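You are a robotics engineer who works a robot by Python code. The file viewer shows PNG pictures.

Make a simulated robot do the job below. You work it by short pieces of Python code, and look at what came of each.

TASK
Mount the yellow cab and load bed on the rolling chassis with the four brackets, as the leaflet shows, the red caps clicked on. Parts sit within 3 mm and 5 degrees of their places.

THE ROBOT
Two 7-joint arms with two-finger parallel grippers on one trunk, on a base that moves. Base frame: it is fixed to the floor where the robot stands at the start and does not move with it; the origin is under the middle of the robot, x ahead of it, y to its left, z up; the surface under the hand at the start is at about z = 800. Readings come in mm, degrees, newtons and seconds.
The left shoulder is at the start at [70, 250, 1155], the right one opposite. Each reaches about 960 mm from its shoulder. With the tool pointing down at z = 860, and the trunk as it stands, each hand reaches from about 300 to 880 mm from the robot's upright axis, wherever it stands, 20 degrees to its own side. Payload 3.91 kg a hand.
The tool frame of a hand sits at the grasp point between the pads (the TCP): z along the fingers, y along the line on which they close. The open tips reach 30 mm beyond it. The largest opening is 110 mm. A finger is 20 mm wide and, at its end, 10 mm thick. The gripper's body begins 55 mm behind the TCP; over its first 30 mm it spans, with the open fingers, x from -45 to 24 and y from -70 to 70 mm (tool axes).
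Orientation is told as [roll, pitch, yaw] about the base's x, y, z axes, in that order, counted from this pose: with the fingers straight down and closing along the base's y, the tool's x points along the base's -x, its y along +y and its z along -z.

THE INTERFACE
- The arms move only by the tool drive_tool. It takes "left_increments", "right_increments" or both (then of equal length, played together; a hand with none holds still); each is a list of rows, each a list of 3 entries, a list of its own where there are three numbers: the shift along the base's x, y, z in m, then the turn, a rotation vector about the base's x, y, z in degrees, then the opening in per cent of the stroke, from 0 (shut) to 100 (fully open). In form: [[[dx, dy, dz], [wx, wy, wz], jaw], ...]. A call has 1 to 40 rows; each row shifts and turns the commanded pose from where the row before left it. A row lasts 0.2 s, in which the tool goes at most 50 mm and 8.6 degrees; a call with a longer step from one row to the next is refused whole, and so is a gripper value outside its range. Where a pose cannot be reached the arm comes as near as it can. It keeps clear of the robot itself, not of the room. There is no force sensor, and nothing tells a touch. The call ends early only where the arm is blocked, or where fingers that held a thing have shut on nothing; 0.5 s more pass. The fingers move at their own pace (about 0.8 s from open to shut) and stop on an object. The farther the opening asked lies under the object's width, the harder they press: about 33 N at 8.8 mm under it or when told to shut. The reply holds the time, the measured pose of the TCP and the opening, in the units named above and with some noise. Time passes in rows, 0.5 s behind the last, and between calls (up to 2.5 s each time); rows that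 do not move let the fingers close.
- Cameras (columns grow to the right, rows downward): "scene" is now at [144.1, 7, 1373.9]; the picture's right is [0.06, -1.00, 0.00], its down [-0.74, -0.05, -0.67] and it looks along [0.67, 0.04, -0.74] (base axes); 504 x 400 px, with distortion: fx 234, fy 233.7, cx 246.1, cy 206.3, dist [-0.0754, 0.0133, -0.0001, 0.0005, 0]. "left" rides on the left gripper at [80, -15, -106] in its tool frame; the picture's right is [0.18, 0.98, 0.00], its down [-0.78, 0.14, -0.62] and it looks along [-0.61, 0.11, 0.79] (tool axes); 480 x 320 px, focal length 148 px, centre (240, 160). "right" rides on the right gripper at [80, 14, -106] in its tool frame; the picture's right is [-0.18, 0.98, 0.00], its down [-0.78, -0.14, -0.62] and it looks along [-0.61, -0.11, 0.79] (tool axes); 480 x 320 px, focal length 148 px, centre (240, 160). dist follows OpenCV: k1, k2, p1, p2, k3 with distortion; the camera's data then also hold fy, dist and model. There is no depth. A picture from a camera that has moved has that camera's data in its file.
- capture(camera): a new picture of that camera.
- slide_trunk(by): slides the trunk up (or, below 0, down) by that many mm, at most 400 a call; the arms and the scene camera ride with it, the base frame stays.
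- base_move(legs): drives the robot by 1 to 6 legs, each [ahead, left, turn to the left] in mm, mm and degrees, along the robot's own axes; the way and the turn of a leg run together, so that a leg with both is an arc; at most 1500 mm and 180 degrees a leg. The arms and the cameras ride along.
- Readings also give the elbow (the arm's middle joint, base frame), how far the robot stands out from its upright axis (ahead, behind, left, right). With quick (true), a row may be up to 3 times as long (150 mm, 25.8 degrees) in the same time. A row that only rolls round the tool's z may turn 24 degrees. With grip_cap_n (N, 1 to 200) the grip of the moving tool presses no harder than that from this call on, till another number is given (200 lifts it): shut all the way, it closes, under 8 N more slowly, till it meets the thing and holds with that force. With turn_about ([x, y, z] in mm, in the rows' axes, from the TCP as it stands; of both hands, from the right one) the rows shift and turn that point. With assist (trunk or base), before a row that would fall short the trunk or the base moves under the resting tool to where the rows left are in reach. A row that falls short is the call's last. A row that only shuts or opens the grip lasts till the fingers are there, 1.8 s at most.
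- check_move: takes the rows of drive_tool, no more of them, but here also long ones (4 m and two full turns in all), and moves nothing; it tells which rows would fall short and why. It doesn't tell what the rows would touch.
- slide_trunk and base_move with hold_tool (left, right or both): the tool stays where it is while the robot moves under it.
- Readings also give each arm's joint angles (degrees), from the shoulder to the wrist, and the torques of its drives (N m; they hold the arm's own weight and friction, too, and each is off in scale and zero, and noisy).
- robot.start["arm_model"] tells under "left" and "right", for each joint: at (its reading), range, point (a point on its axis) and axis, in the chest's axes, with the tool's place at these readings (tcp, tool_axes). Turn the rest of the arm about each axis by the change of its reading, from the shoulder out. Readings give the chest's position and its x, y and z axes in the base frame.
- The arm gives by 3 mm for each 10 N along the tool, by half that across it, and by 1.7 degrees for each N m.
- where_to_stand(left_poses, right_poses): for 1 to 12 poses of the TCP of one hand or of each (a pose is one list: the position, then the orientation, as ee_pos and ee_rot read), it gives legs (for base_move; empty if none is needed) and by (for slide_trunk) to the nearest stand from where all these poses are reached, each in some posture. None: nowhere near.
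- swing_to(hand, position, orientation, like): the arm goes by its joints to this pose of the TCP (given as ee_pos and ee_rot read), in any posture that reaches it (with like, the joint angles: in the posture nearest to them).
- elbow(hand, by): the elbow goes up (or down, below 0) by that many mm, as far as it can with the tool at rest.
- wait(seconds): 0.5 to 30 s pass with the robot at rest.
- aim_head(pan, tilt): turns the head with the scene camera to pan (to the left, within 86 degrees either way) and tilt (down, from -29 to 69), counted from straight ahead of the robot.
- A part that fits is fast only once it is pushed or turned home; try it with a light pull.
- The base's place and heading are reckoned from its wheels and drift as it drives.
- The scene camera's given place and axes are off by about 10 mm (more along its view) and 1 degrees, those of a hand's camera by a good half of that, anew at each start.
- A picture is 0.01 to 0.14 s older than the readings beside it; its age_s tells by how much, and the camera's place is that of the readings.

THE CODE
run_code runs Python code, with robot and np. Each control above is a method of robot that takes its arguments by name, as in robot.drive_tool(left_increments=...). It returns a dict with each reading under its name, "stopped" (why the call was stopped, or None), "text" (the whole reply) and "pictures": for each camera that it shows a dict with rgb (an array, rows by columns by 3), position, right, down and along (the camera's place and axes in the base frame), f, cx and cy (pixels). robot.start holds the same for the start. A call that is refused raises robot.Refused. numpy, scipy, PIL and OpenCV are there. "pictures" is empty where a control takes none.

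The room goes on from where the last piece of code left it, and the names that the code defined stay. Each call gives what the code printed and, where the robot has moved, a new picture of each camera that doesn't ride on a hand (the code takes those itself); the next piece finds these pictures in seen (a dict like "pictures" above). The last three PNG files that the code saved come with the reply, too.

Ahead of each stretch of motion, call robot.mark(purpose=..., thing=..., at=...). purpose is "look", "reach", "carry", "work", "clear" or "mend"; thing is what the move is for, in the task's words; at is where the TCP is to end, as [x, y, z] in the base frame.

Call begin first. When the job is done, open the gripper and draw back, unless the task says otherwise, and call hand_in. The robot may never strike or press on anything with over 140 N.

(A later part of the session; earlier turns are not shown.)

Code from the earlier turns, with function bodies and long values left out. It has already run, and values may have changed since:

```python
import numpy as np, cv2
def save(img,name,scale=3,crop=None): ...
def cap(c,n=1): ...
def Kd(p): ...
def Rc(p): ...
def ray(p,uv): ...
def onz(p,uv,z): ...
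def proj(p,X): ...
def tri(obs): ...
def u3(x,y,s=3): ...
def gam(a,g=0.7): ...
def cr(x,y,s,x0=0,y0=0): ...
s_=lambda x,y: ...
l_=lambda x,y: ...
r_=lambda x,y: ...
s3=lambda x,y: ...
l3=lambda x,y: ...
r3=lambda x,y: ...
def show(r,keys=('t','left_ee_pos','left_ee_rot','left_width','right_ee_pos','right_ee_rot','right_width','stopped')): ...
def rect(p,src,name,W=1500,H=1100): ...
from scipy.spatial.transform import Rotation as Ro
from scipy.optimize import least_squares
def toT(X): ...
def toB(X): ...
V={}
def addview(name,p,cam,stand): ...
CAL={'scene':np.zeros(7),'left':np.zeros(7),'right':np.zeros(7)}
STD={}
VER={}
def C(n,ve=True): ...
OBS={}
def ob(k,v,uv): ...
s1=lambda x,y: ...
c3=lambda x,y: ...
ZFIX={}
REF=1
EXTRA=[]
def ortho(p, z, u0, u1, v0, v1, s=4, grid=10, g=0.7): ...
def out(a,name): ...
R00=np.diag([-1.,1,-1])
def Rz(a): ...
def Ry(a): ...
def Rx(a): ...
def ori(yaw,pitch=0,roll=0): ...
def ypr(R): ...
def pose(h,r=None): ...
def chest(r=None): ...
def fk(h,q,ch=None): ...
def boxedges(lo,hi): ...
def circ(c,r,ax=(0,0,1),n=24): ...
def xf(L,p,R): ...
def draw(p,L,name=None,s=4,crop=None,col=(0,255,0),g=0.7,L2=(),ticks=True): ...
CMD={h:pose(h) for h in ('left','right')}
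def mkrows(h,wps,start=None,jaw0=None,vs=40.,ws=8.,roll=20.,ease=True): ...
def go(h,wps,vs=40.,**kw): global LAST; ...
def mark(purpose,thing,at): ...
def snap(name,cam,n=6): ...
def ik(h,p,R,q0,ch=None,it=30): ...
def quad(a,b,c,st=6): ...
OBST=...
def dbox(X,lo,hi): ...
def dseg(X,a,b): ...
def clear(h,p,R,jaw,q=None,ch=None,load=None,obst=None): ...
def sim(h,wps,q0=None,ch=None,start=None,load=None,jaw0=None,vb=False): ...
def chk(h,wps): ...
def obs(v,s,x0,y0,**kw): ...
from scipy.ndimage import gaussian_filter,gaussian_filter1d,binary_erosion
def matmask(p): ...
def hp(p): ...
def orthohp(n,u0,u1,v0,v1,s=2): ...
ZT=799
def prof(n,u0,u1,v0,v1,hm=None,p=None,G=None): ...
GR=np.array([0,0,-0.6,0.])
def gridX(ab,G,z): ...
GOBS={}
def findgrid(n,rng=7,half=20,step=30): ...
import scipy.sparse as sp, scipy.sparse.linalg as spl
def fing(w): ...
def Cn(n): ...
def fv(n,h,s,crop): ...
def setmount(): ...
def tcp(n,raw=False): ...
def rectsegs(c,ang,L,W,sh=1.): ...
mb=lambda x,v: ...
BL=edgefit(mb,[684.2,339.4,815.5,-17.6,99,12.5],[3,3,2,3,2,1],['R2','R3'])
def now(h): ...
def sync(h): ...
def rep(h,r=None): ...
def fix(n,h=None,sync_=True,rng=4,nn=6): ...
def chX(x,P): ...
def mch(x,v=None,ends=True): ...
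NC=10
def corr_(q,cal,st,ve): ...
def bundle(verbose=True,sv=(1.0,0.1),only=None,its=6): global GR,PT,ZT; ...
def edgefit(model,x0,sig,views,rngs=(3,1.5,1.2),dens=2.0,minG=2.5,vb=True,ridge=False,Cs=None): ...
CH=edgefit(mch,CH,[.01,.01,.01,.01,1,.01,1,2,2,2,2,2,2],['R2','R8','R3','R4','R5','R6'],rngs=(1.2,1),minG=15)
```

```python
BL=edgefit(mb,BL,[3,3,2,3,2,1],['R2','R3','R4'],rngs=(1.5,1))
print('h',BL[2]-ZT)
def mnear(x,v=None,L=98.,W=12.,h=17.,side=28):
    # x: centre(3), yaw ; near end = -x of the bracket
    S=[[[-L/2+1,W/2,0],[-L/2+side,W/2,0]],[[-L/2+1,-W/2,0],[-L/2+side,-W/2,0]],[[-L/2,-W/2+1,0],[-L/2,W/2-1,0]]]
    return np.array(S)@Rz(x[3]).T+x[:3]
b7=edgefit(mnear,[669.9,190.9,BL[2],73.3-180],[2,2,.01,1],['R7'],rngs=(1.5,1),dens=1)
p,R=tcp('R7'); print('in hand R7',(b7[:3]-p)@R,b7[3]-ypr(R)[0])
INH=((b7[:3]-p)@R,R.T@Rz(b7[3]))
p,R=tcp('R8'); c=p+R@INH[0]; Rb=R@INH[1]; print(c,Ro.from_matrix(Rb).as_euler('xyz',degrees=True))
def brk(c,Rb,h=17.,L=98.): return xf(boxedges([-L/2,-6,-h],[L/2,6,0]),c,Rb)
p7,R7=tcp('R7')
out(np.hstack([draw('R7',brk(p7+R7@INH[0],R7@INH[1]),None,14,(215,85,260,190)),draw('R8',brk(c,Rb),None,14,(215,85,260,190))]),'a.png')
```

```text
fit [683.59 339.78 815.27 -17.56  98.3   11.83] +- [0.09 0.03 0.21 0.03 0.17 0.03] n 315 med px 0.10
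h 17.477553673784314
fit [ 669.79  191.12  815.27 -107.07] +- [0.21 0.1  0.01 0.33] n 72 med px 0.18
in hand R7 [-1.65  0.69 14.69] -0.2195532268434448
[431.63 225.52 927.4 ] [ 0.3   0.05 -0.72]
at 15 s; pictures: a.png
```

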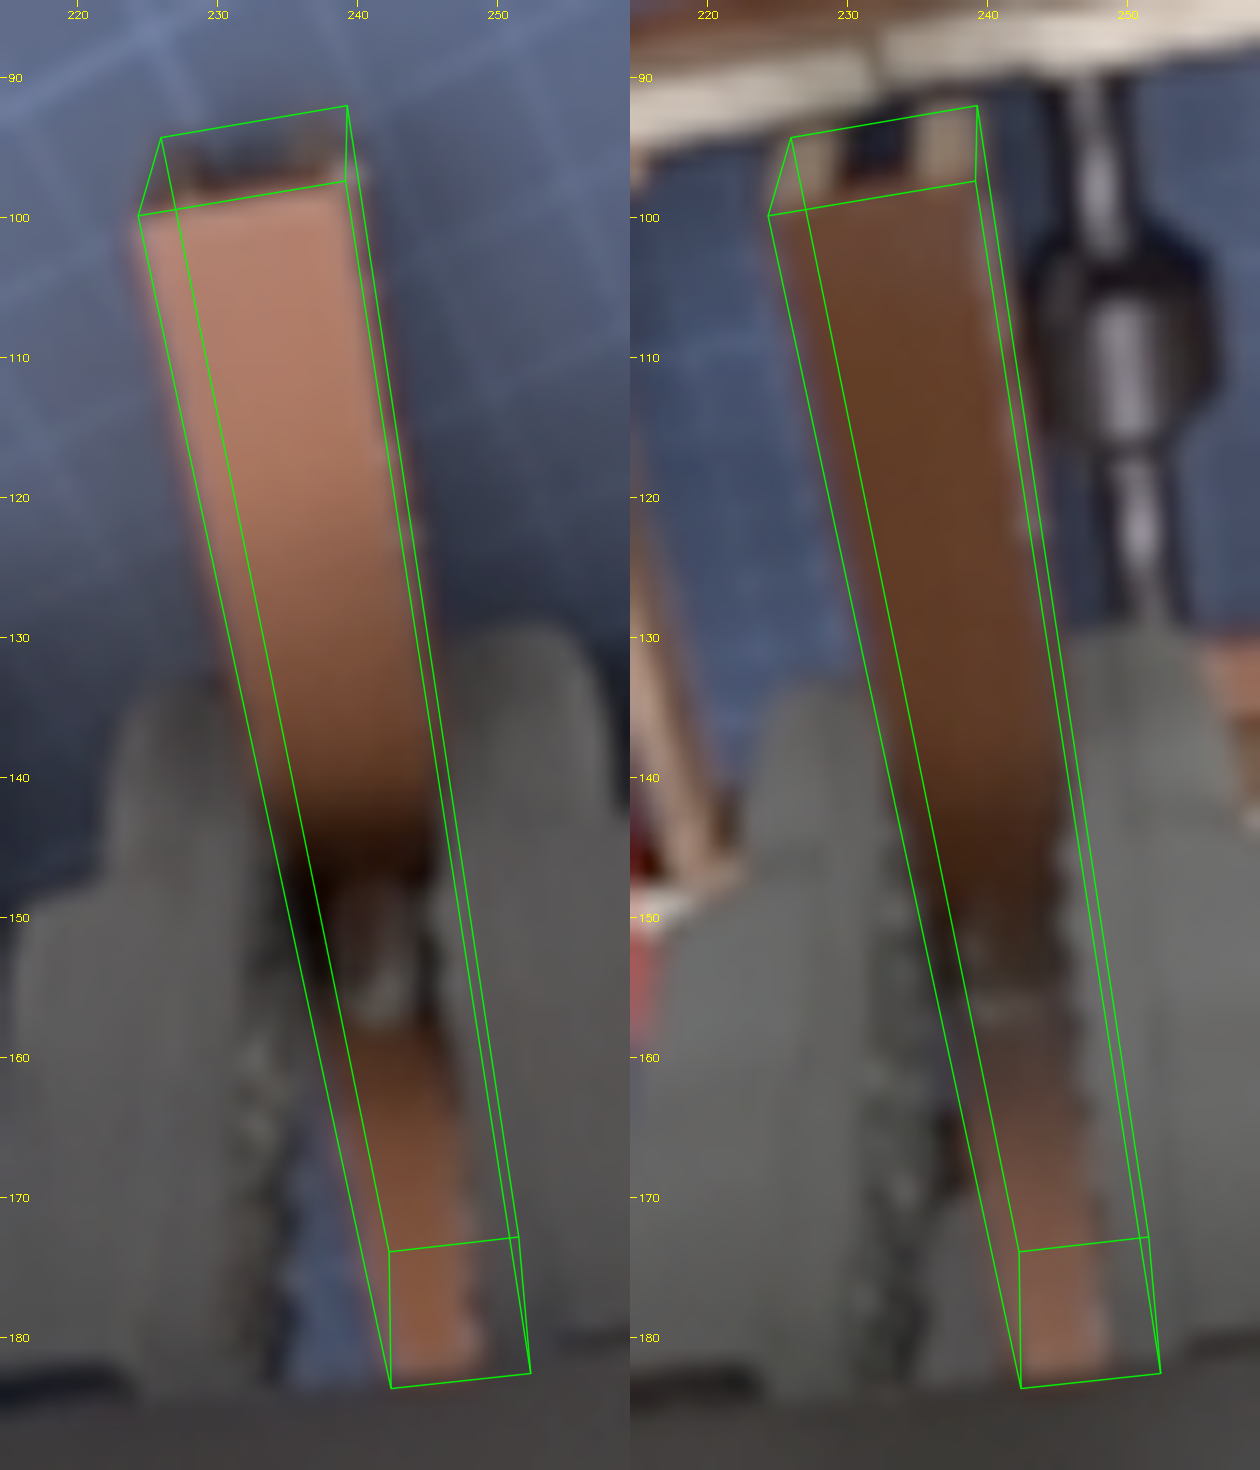

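```python
INH=(np.array([-1.7,0.5,14.7]),R00.copy())
def tcp_for(c,Rb,inh=None):
    inh=inh or INH; R=Rb@inh[1].T; return np.array(c)-R@inh[0],R
def held(n,inh=None):
    inh=inh or INH; p,R=tcp(n); return p+R@inh[0],R@inh[1]
def notch(i,dz): return chX(CH,[0,CH[7+i]-380,dz])
def toC(X): return (np.array(X)-[CH[0],380,CH[2]])@Rz(CH[1])+[0,380,0]
CH[7]=228.9
p,R=tcp_for(notch(0,17.3+3),Rz(CH[1]))
go('right',[(p+[0,0,6],R,None,16),(p,R,None,6)])
fix('R9'); c,Rb=held('R9'); print(toC(c),Ro.from_matrix(Rb).as_euler('xyz',degrees=True))
CHl=edgefit(lambda x,v:mch(np.r_[x[:4],0,x[5:]],v,False)[::2],CH,[3,.01,.01,.01,.001,.01,.01,.01,.01,.01,.01,.01,.01],['R9'],rngs=(1.5,1.2),minG=130,ridge=True)
out(np.hstack([draw('R9',brk(c,Rb),None,12,(195,75,260,190),L2=mch(CH)),draw('R9',[],None,12,(195,75,260,190))]),'a.png')
```

```text
right t 16.0 pos [423.02 230.01 905.14] ypr [-0.66  0.17  0.08] w 11.2 | cmd-meas [ 1.24 -1.59  0.75] [-0.08 -0.17  0.07] | stopped None
   q [86.3, 45.1, -96.8, 132.6, -98.3, 84.6, -91.0] tau [17.88, -1.66, 9.06, 2.56, -0.14, -0.18, -0.11] elbow [ 389. -139. 1135.] chest [  25.  379. 1156.]
R9 grid 29 ver [ 0.43 -1.06  0.89 -0.01  0.04 -0.05] tcp [423.35 228.87 905.97] [-0.71  0.22  0.07] cmd-tcp [ 0.91 -0.44 -0.08]
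[ -0.97 229.35  20.38] [ 0.07  0.22 -0.71]
fit [427.5   -0.6  870.89  37.97   4.83   5.04  13.54 228.9  338.28 423.75 523.   181.49 580.  ] +- [0.03 0.01 0.01 0.01 0.   0.01 0.01 0.01 0.01 0.01 0.01 0.01 0.01] n 217 med px 0.09
at 16 s; pictures: scene, a.png
```

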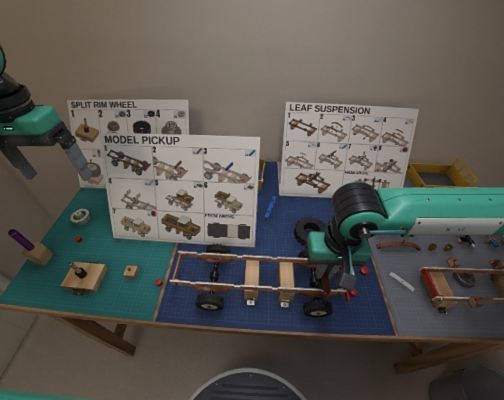

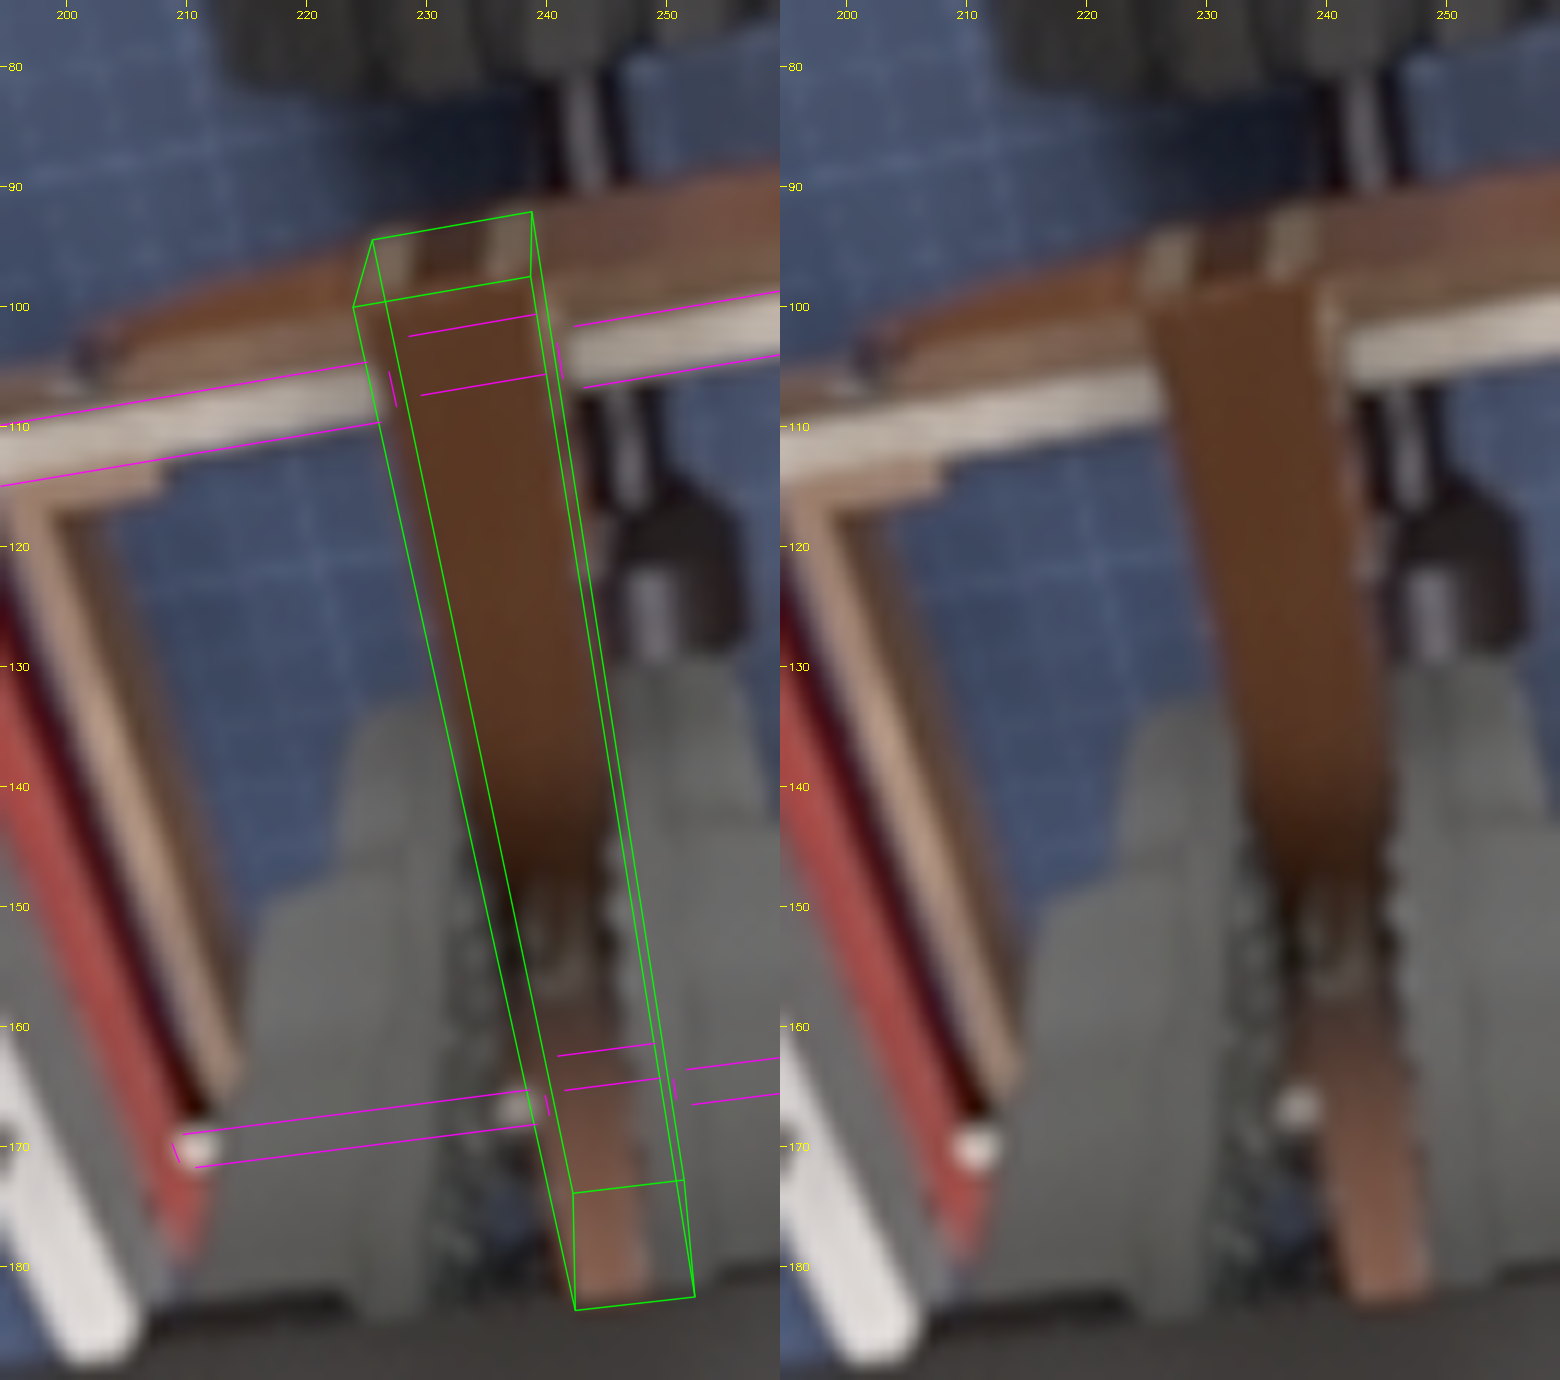

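```python
INH=(np.array([-1.7,0.8,14.7]),R00.copy())
def look(n,h=17.,name='a.png'):
    fix(n); c,Rb=held(n); print('held at',toC(c),Ro.from_matrix(Rz(-CH[1])@Rb).as_euler('xyz',degrees=True))
    out(np.hstack([draw(n,brk(c,Rb,h),None,10,(195,75,270,190),L2=mch(CH)),draw(n,[],None,10,(195,75,270,190))]),name)
mark('work','brown bracket',tcp_for(notch(0,7),Rz(CH[1]))[0])
go('right',[(*tcp_for(notch(0,19.3),Rz(CH[1])),None),(*tcp_for(notch(0,13.3),Rz(CH[1])),None,3.1)])
look('R10')
```

```text
right t 17.1 pos [421.95 229.9  898.53] ypr [-0.68  0.18  0.07] w 11.2 | cmd-meas [ 2.31 -1.77  0.36] [-0.07 -0.18  0.08] | stopped None
   q [85.5, 45.0, -97.3, 132.3, -99.4, 84.2, -91.1] tau [17.41, -0.84, 9.14, 2.16, -0.01, -0.2, -0.15] elbow [ 391. -137. 1130.] chest [  25.  379. 1156.]
R10 grid 26 ver [ 2.   -0.47 -0.04  0.   -0.03 -0.01] tcp [424.01 229.42 898.53] [-0.69  0.15  0.07] cmd-tcp [ 0.25 -1.3   0.36]
held at [ -0.31 230.21  12.93] [ 0.07  0.15 -0.09]
at 17 s; pictures: scene, a.png
```

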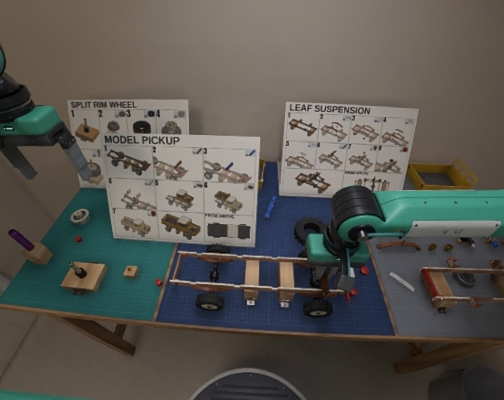

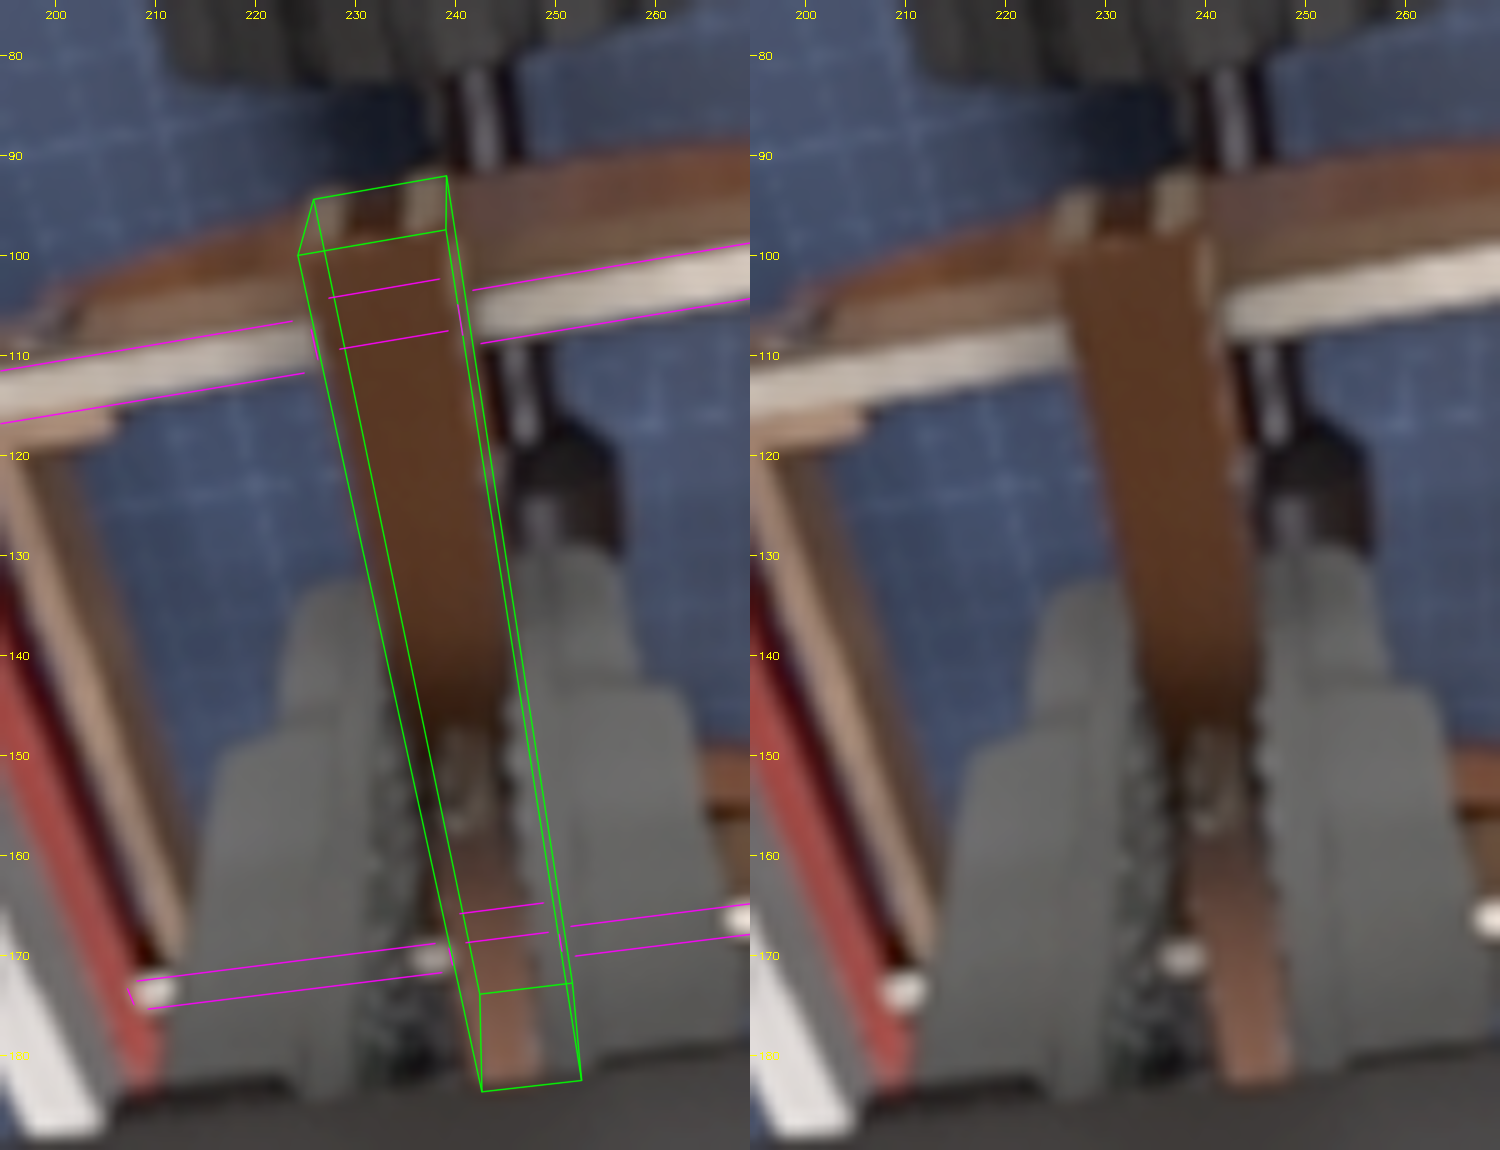

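```python
go('right',[(CMD['right'][0]+[0.3,-0.2,-8],None,None,2.7)])
look('R11')
```

```text
right t 17.8 pos [423.65 229.37 892.04] ypr [-0.67  0.05 -0.  ] w 11.2 | cmd-meas [ 0.65 -0.15 -1.51] [ 0.07  0.11 -0.02] | stopped None
   q [84.8, 44.9, -97.9, 132.0, -100.6, 83.8, -91.1] tau [16.97, -0.99, 8.6, 2.53, -0.16, -0.38, -0.15] elbow [ 391. -140. 1128.] chest [  25.  379. 1156.]
R11 grid 25 ver [ 0.49 -0.29 -0.89 -0.01  0.   -0.04] tcp [424.12 229.01 891.14] [-0.71  0.05 -0.01] cmd-tcp [ 0.18  0.21 -0.61]
held at [ -0.16 229.78   5.55] [-0.01  0.05 -0.11]
at 18 s; pictures: scene, a.png
```

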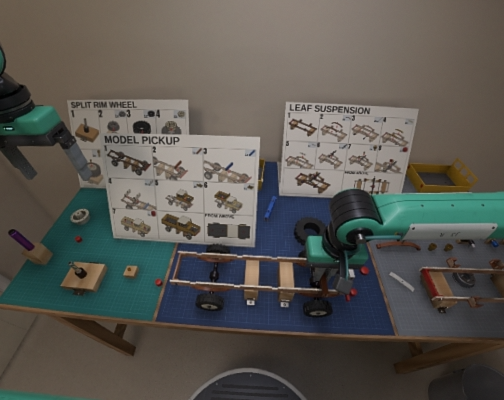

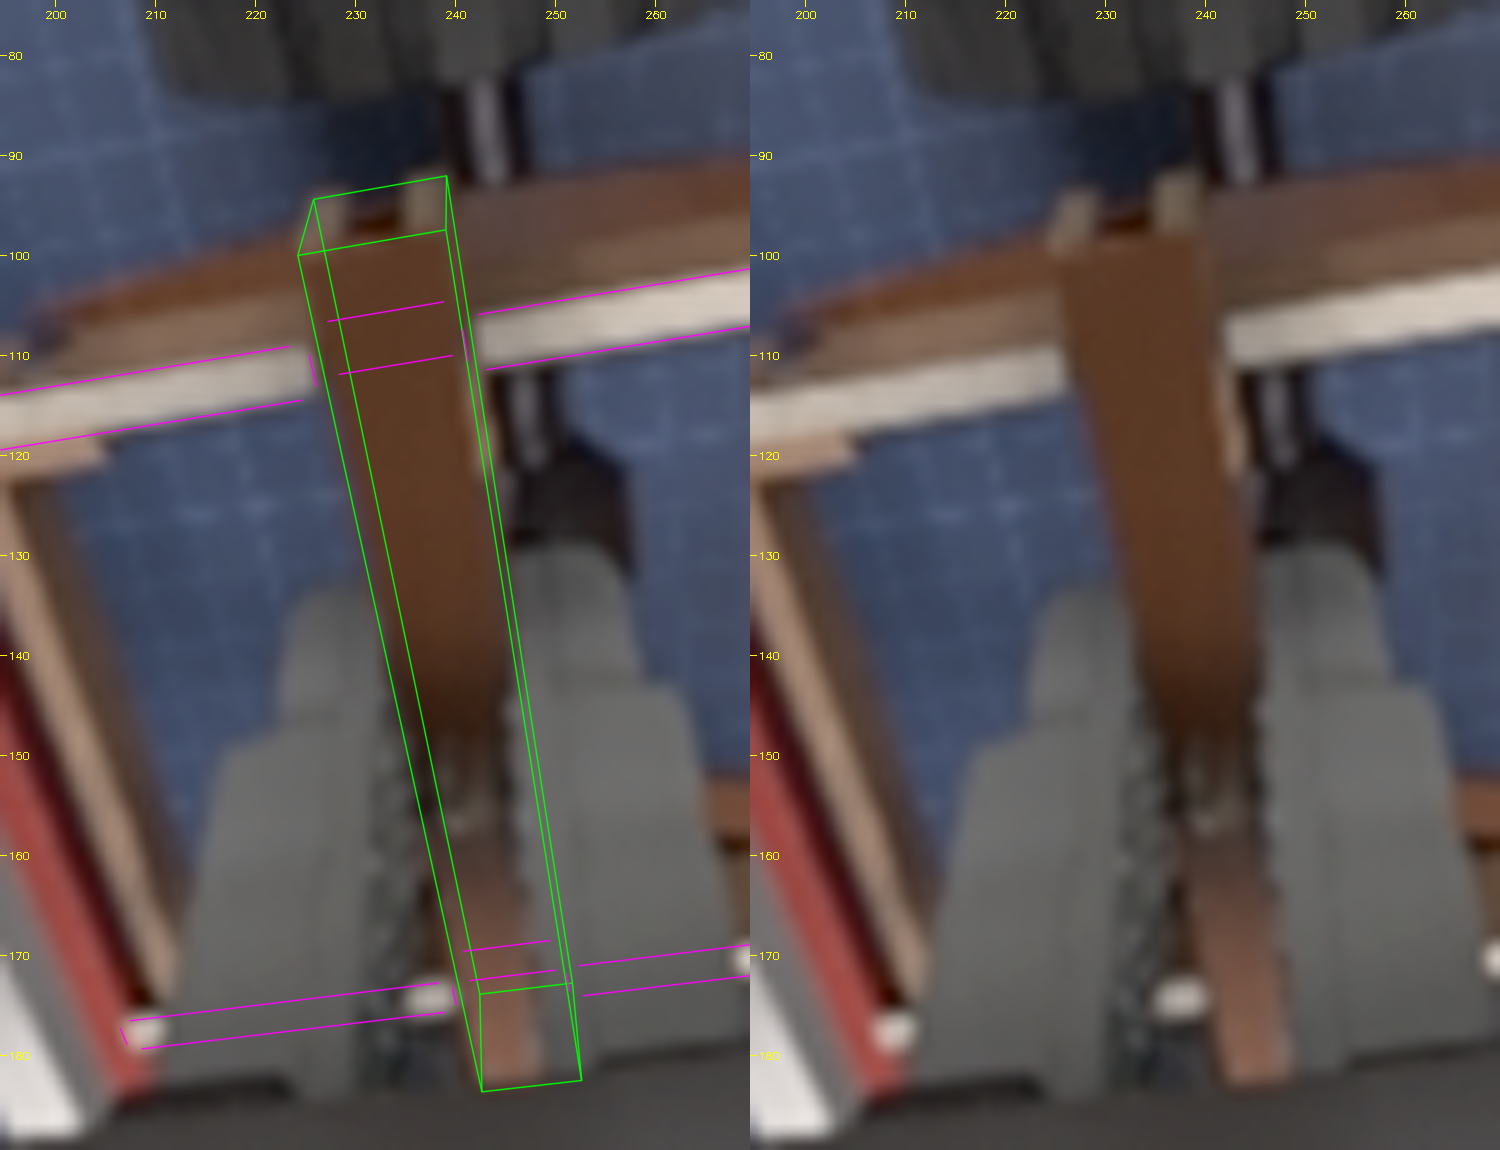

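```python
go('right',[(CMD['right'][0]+[0,0,-3],None,None,1.5)])
look('R12')
```

```text
right t 18.3 pos [423.65 229.35 891.91] ypr [-0.67 -0.07 -0.02] w 11.2 | cmd-meas [ 0.48 -0.34 -3.77] [ 0.01  0.12 -0.04] | stopped None
   q [84.7, 44.9, -97.9, 132.0, -100.8, 83.8, -91.0] tau [14.96, -1.95, 7.43, 1.33, -0.15, -0.74, -0.15] elbow [ 391. -140. 1128.] chest [  25.  379. 1156.]
R12 grid 26 ver [ 0.48 -0.29 -0.95  0.02 -0.01 -0.04] tcp [424.13 229.03 890.97] [-0.71 -0.08 -0.  ] cmd-tcp [-0.   -0.02 -2.83]
held at [ -0.12 229.8    5.38] [-0.   -0.08 -0.12]
at 18 s; pictures: scene, a.png
```

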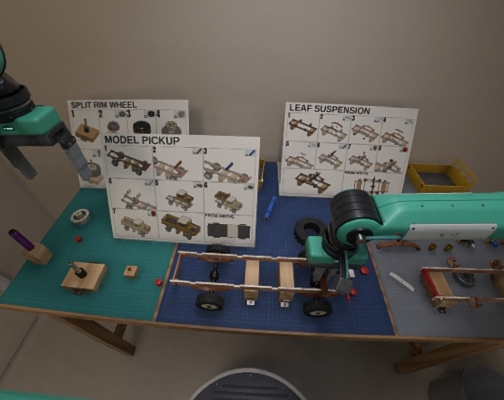

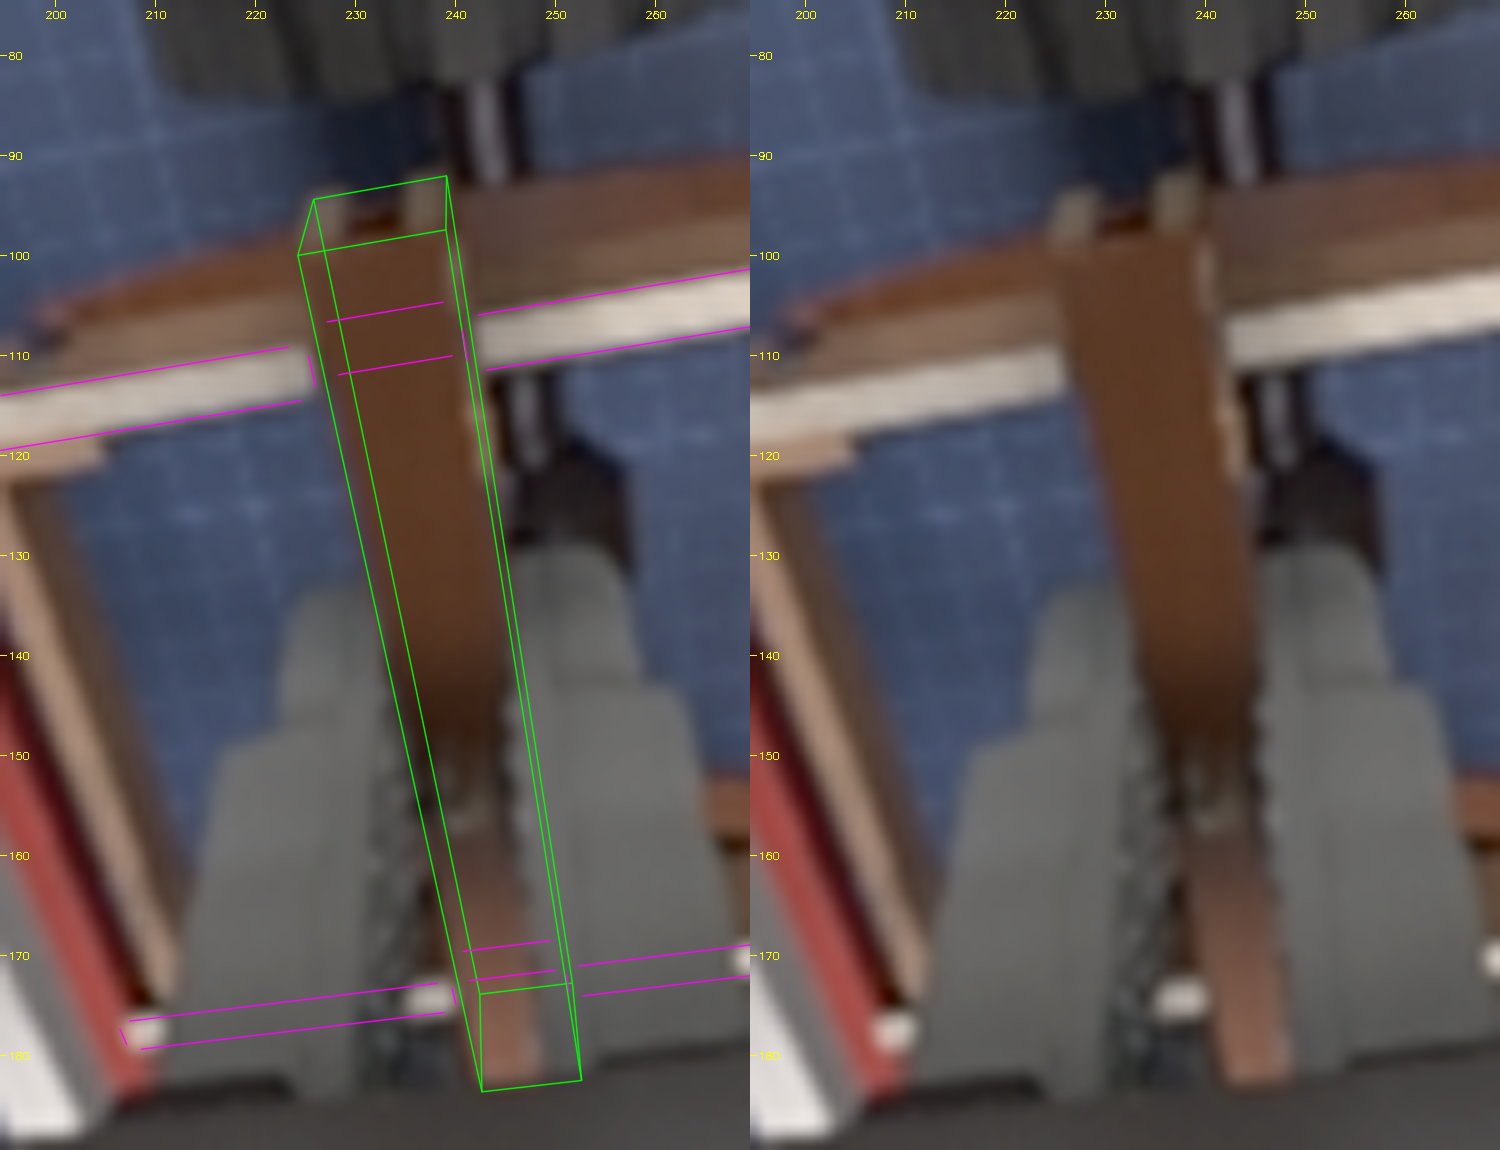

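```python
p=CMD['right'][0].copy()
mark('clear','brown bracket',p+[0,0,45])
go('right',[(p+[0,0,3],None,None),(None,None,28),(p+[0,0,48],None,None,25)])
fix('R13')
b=edgefit(mnear,np.r_[notch(0,5.5),-.6],[2,2,.01,1],['R13'],rngs=(1.5,1),dens=1); print(toC(b[:3]))
def leafm(x,v=None,which=(0,1,2,3)):
    o=x[:3]; Rl=Rz(x[3]); up=Rl@[np.sin(np.radians(x[4])),0,np.cos(np.radians(x[4]))]*x[5]; w=Rl@[0,x[6],0]
    S=[]
    for a,b_ in [[(o,o+up),(o+up,o+up+w),(o+w,o+w+up),(o,o+w)][i] for i in which]:
        S+=[[a+(b_-a)*i/6,a+(b_-a)*(i+1)/6] for i in range(6)]
    return np.array(S)
for k in ['leafBR','leafTR','leafBL','leafTL','l2BL','l2TL','l2BR','l2TR','l3TR','l3TL','foot']: print(k,PT[k])
LF1=edgefit(leafm,[535,384,802,-.6,29.5,302,420],[3,3,1,.1,1,3,2],['S0','S1','R0','R1','L1','R8','R13'],rngs=(1.5,1),minG=10)
LF2=edgefit(leafm,[746,-112,802,-.6,29.5,302,420],[3,3,1,.1,1,3,2],['S0','S8','R0','R1','L0','R2','R3','R4'],rngs=(2,1.5,1),minG=10)
def robotlines(n,h):
    rd=V[n]['rd']; p,R=tcp(('R' if h=='right' else 'L')+n[1:]); Pn,Ax,tp,tR=fk(h,rd[h+'_joint angles'],chest(rd)); Pn+=p-tp; cp=C(n)['position']
    sph=lambda c,r:circ(c,r,c-cp)
    T=lambda a:R@np.array(a,float)+p
    return xf(boxedges([-45,-68,-106],[26,68,-55]),p,R)+[sph(T([84,15,-112]),20),sph(T([95,17,-126]),20),sph(T([30,10,-130]),16),sph(T([90,17,-135]),16),sph(T([0,0,-115]),38),sph(Pn[5]-15*Ax[5],42),sph(Pn[5]+15*Ax[5],42)]+[sph(Pn[5]+(Pn[3]-Pn[5])*t,52) for t in(.12,.4,.7,1)]
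out(np.vstack([draw('S3',robotlines('S3','right'),None,6,(260,100,504,230)),draw('S2',robotlines('S2','right'),None,6,(260,50,504,190))]),'a.png')
draw('R13',[],'b.png',3);
```

```text
right t 19.8 pos [422.68 230.53 934.97] ypr [-0.7   0.03 -0.02] w 28.3 | cmd-meas [ 1.45 -1.49  4.  ] [ 0.01 -0.11 -0.02] | stopped None
   q [88.7, 45.2, -93.9, 133.4, -94.2, 87.0, -90.7] tau [17.95, -1.09, 9.08, 1.29, -0.03, -0.06, -0.16] elbow [ 391. -140. 1146.] chest [  25.  379. 1156.]
R13 grid 41 ver [-0.14 -0.88  0.39 -0.03 -0.06 -0.  ] tcp [422.65 229.58 935.45] [-0.7  -0.03 -0.05] cmd-tcp [ 1.48 -0.54  3.52]
fit [425.35 230.31 876.39  -0.71] +- [0.15 0.31 0.01 0.49] n 53 med px 0.28
[ -0.63 230.29   5.5 ]
leafBR [535.24 386.6  803.35]
leafTR [ 683.47  383.69 1064.73]
leafBL [541.   808.26 802.57]
leafTL [ 681.86  794.71 1067.69]
l2BL [748.76 308.27 802.43]
l2TL [ 899.73  306.63 1063.04]
l2BR [ 751.15 -114.42  801.56]
l2TR [ 896.99 -113.08 1062.46]
l3TR [ 871.82  606.13 1076.09]
l3TL [ 908.71 1040.24 1062.22]
foot [725.93 381.66 807.26]
fit [534.49 386.07 802.92  -0.86  30.04 301.55 422.07] +- [0.07 0.07 0.1  0.01 0.04 0.09 0.14] n 1121 med px 0.11
fit [ 747.37 -112.19  801.36   -0.21   29.33  301.29  420.21] +- [0.15 0.14 0.14 0.02 0.06 0.14 0.13] n 1079 med px 0.11
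at 20 s; pictures: scene, a.png, b.png
```

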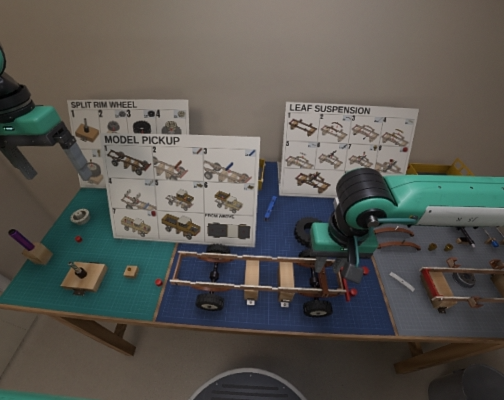

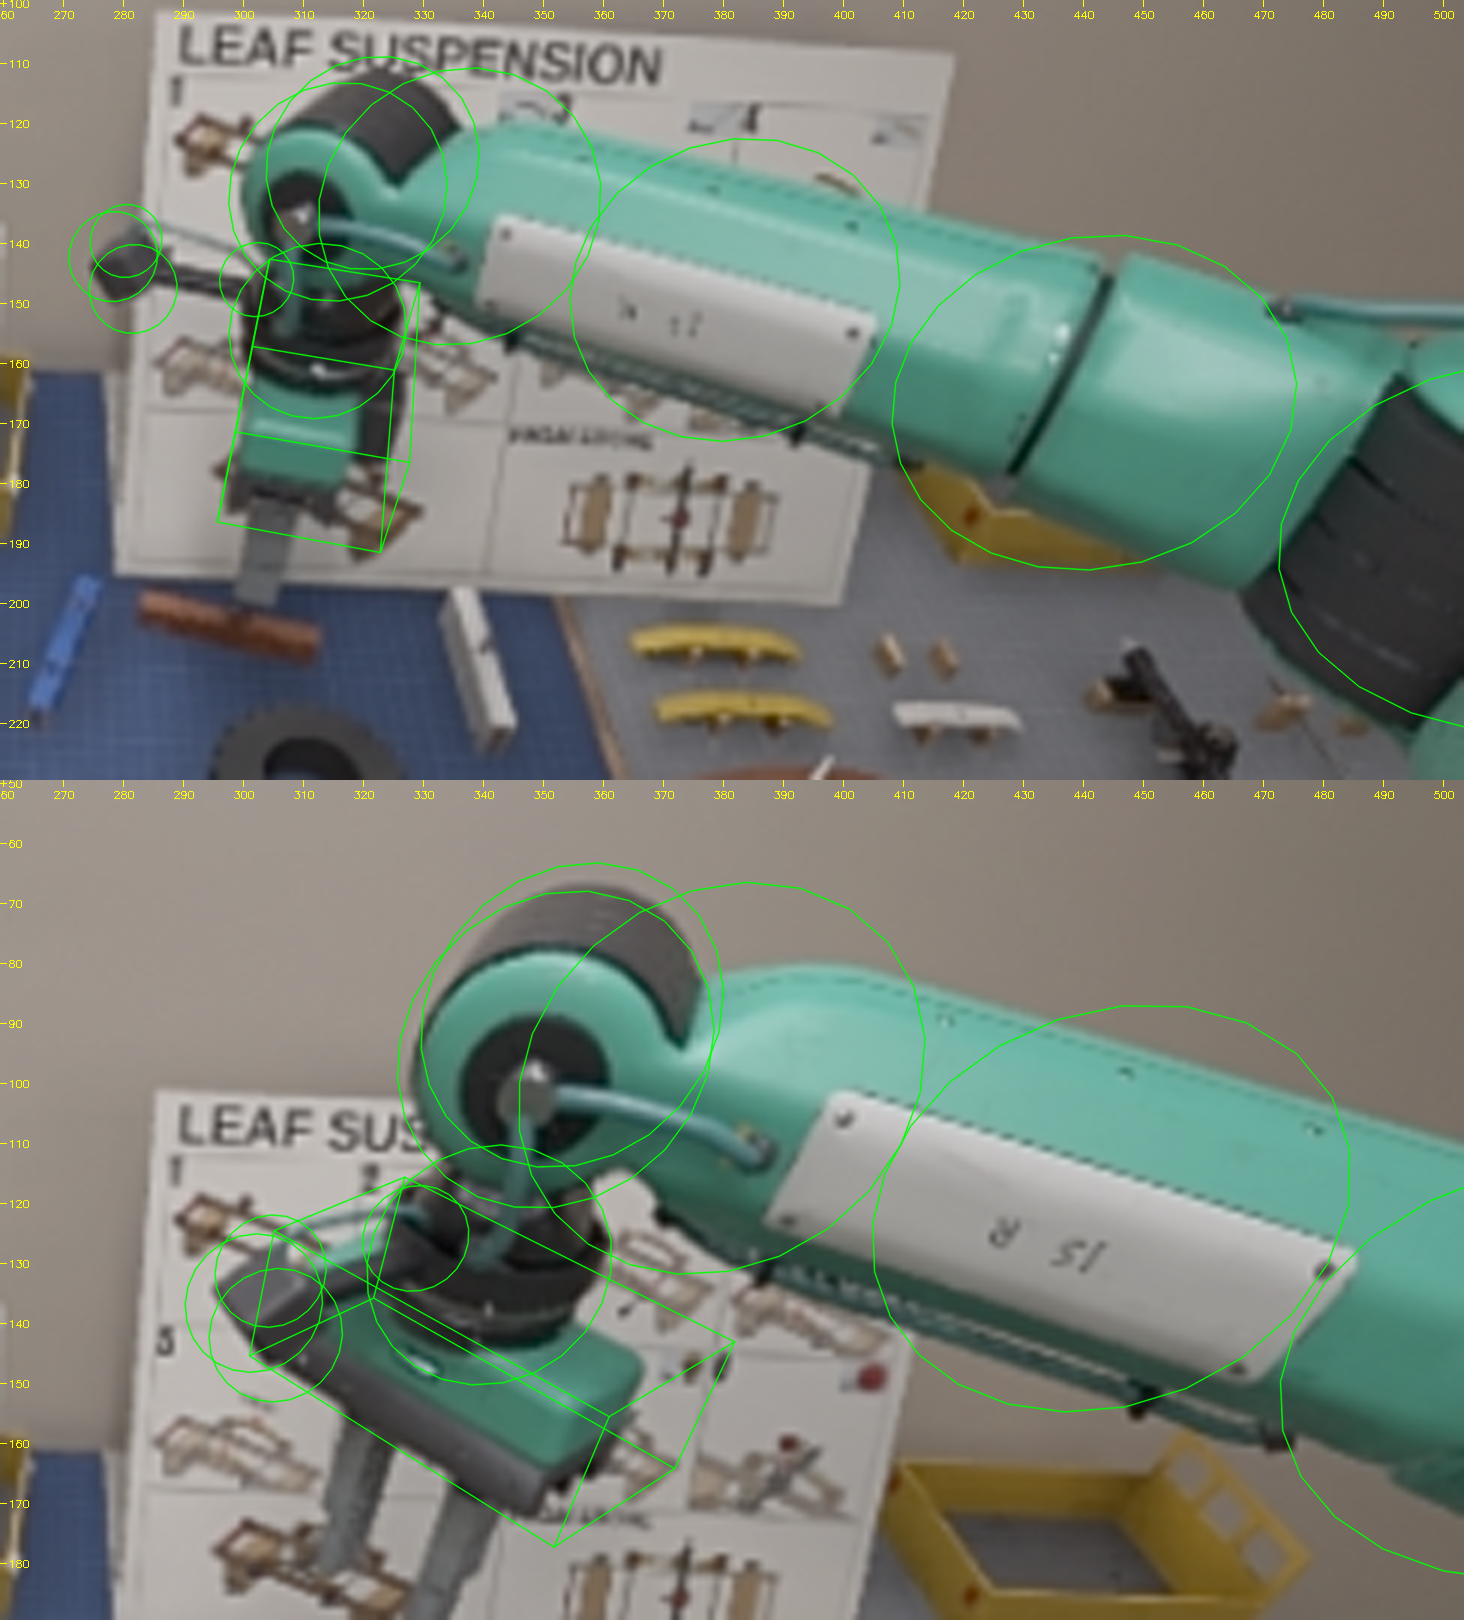

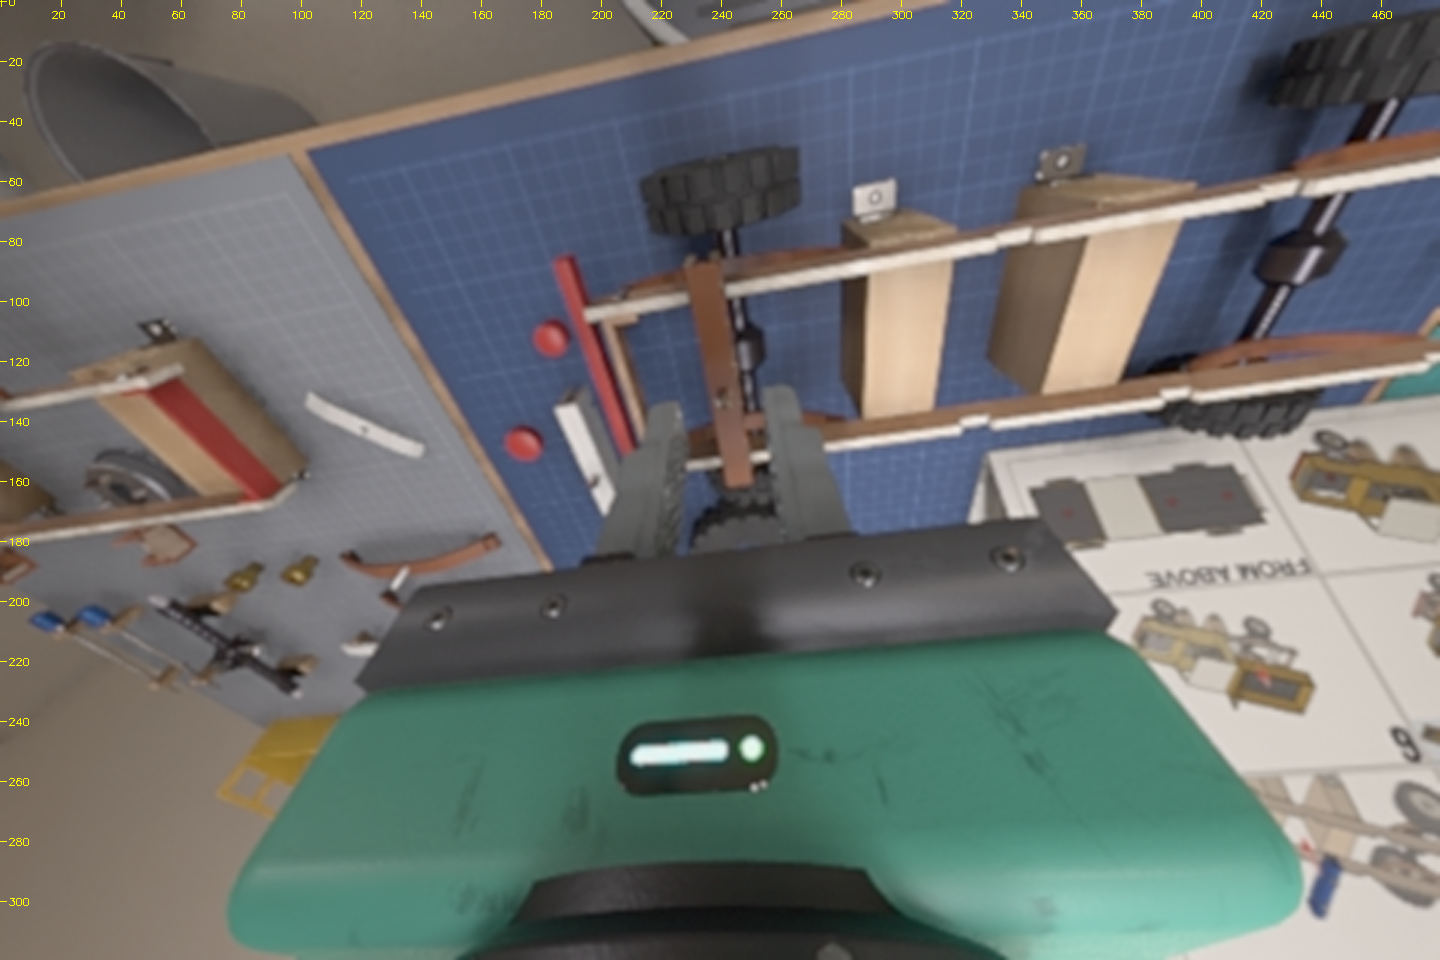

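```python
def leafpts(x):
    o=x[:3]; Rl=Rz(x[3]); up=Rl@[np.sin(np.radians(x[4])),0,np.cos(np.radians(x[4]))]*x[5]; w=Rl@[0,x[6],0]
    a=quad(o,o+up,o+w,5); return np.vstack([a,a+[3,0,-1.7]])
OBST['leaf1']=leafpts(LF1); OBST['leaf2']=leafpts(LF2)
OBST['leaf3']=leafpts(np.array([750,612,802,-.6,29.5,302,424]))
OBST['cab']=np.vstack([quad([770,362,850],[897,360,850],[770,450,850]),quad([770,445,900],[897,445,900],[770,550,900])])
ax=Rz(BL[3])[:,0]
q0=np.array(V['R3']['rd']['right_joint angles'])
def bluepose(flip,off,tilt,lift=0):
    R=ori(BL[3]-180*flip,tilt*(-1 if flip else 1))
    G=np.r_[BL[:2],ZT+3.5+10*np.sin(np.radians(abs(tilt)))+lift]+off*ax
    return G-30*R[:,2],R
for flip,offs,tilts in ((0,(0,10,20),(15,20,25,30,35)),(1,(0,10,20),(-5,0,5,10))):
    for off in offs:
        for tilt in tilts:
            s=''
            for lift in (0,30):
                p,R=bluepose(flip,off,tilt,lift); q=q0.copy(); q[6]+=(90 if flip else -90)
                q,e=ik('right',p,R,q,it=60); c=clear('right',p,R,28,q)
                s+=f" e{e:.0f} {c['leaf1']} {c['leaf2']} {c['cab']} |"
            print(flip,off,tilt,s,q.round())
```

```text
0 0 15  e0 (-7, 'cam') (40, 'body') (25, 'body') | e0 (-4, 'cam') (54, 'body') (54, 'body') | [  81.   13.  -91.   61.  -83.   89. -115.]
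0 0 20  e0 (0, 'cam') (32, 'body') (19, 'body') | e0 (-2, 'cam') (47, 'body') (49, 'body') | [  80.   11.  -90.   56.  -79.   92. -118.]
0 0 25  e0 (11, 'cam') (25, 'body') (14, 'body') | e0 (3, 'cam') (39, 'body') (44, 'body') | [  80.    9.  -90.   50.  -76.   96. -121.]
0 0 30  e0 (23, 'cam') (10, 'j6') (7, 'body') | e0 (13, 'cam') (24, 'j6') (37, 'body') | [  79.    7.  -89.   43.  -73.   99. -125.]
0 0 35  e0 (36, 'cam') (-7, 'j6') (1, 'body') | e0 (25, 'cam') (7, 'j6') (31, 'body') | [  79.    4.  -89.   36.  -70.  104. -129.]
0 10 15  e0 (-2, 'cam') (31, 'body') (24, 'body') | e0 (-4, 'cam') (45, 'body') (52, 'fing') | [  81.   12.  -91.   59.  -83.   90. -116.]
0 10 20  e0 (7, 'cam') (24, 'body') (19, 'body') | e0 (1, 'cam') (38, 'body') (49, 'fing') | [  80.   10.  -90.   53.  -79.   93. -120.]
0 10 25  e0 (19, 'cam') (16, 'body') (14, 'body') | e0 (9, 'cam') (30, 'body') (44, 'body') | [  80.    8.  -90.   47.  -76.   96. -124.]
0 10 30  e0 (31, 'cam') (2, 'j6') (7, 'body') | e0 (20, 'cam') (16, 'j6') (37, 'body') | [  79.    5.  -89.   39.  -73.  100. -127.]
0 10 35  e0 (45, 'cam') (-15, 'j6') (1, 'body') | e0 (33, 'cam') (-1, 'j6') (31, 'body') | [  79.    2.  -89.   30.  -71.  105. -132.]
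0 20 15  e0 (5, 'cam') (23, 'body') (24, 'body') | e0 (-1, 'cam') (37, 'body') (43, 'fing') | [  81.   11.  -91.   56.  -83.   90. -118.]
0 20 20  e0 (15, 'cam') (15, 'body') (19, 'body') | e0 (6, 'cam') (29, 'body') (40, 'fing') | [  81.    9.  -90.   50.  -79.   93. -122.]
0 20 25  e0 (27, 'cam') (8, 'body') (14, 'body') | e0 (16, 'cam') (22, 'body') (38, 'fing') | [  80.    7.  -90.   43.  -76.   97. -126.]
0 20 30  e0 (40, 'cam') (-5, 'j6') (7, 'body') | e0 (28, 'cam') (9, 'j6') (35, 'fing') | [  80.    4.  -89.   35.  -73.  101. -130.]
0 20 35  e0 (53, 'cam') (-22, 'j6') (1, 'body') | e0 (41, 'cam') (-8, 'j6') (31, 'body') | [  79.   -1.  -89.   23.  -71.  106. -136.]
1 0 -5  e0 (-10, 'j6') (55, 'cam') (62, 'body') | e0 (-4, 'j6') (69, 'cam') (69, 'body') | [  83.   17.  -96.   78. -100.   81.   81.]
1 0 0  e0 (-5, 'j6') (39, 'cam') (55, 'body') | e0 (-5, 'j6') (53, 'cam') (65, 'body') | [ 82.  16. -94.  75. -95.  82.  77.]
1 0 5  e0 (4, 'j6') (24, 'cam') (49, 'body') | e0 (0, 'j6') (39, 'cam') (63, 'body') | [ 82.  16. -93.  71. -91.  84.  73.]
1 0 10  e0 (18, 'j6') (9, 'cam') (42, 'body') | e0 (9, 'j6') (24, 'cam') (61, 'body') | [ 81.  14. -92.  66. -87.  87.  69.]
1 10 -5  e0 (-8, 'j6') (46, 'cam') (55, 'body') | e0 (-5, 'j6') (61, 'fing') (60, 'fing') | [  83.   17.  -95.   76. -100.   80.   79.]
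1 10 0  e0 (-1, 'j6') (31, 'cam') (48, 'body') | e0 (-3, 'j6') (45, 'cam') (58, 'fing') | [ 82.  16. -94.  73. -95.  82.  75.]
1 10 5  e0 (11, 'j6') (16, 'cam') (42, 'body') | e0 (4, 'j6') (30, 'cam') (56, 'fing') | [ 82.  15. -93.  68. -91.  84.  71.]
1 10 10  e0 (25, 'j6') (1, 'cam') (37, 'body') | e0 (16, 'j6') (15, 'cam') (54, 'fing') | [ 81.  14. -92.  64. -86.  87.  67.]
1 20 -5  e0 (-5, 'j6') (38, 'cam') (49, 'body') | e0 (-5, 'j6') (52, 'fing') (51, 'fing') | [ 83.  16. -95.  74. -99.  80.  77.]
1 20 0  e0 (5, 'j6') (22, 'cam') (42, 'body') | e0 (0, 'j6') (37, 'cam') (49, 'fing') | [ 83.  15. -94.  70. -95.  82.  73.]
1 20 5  e0 (18, 'j6') (7, 'cam') (38, 'body') | e0 (10, 'j6') (22, 'cam') (47, 'fing') | [ 82.  14. -93.  66. -91.  84.  69.]
1 20 10  e0 (33, 'j6') (-7, 'cam') (33, 'body') | e0 (24, 'j6') (7, 'cam') (45, 'fing') | [ 82.  13. -92.  61. -86.  87.  65.]
at 20 s; pictures: none, as the robot has not moved
```

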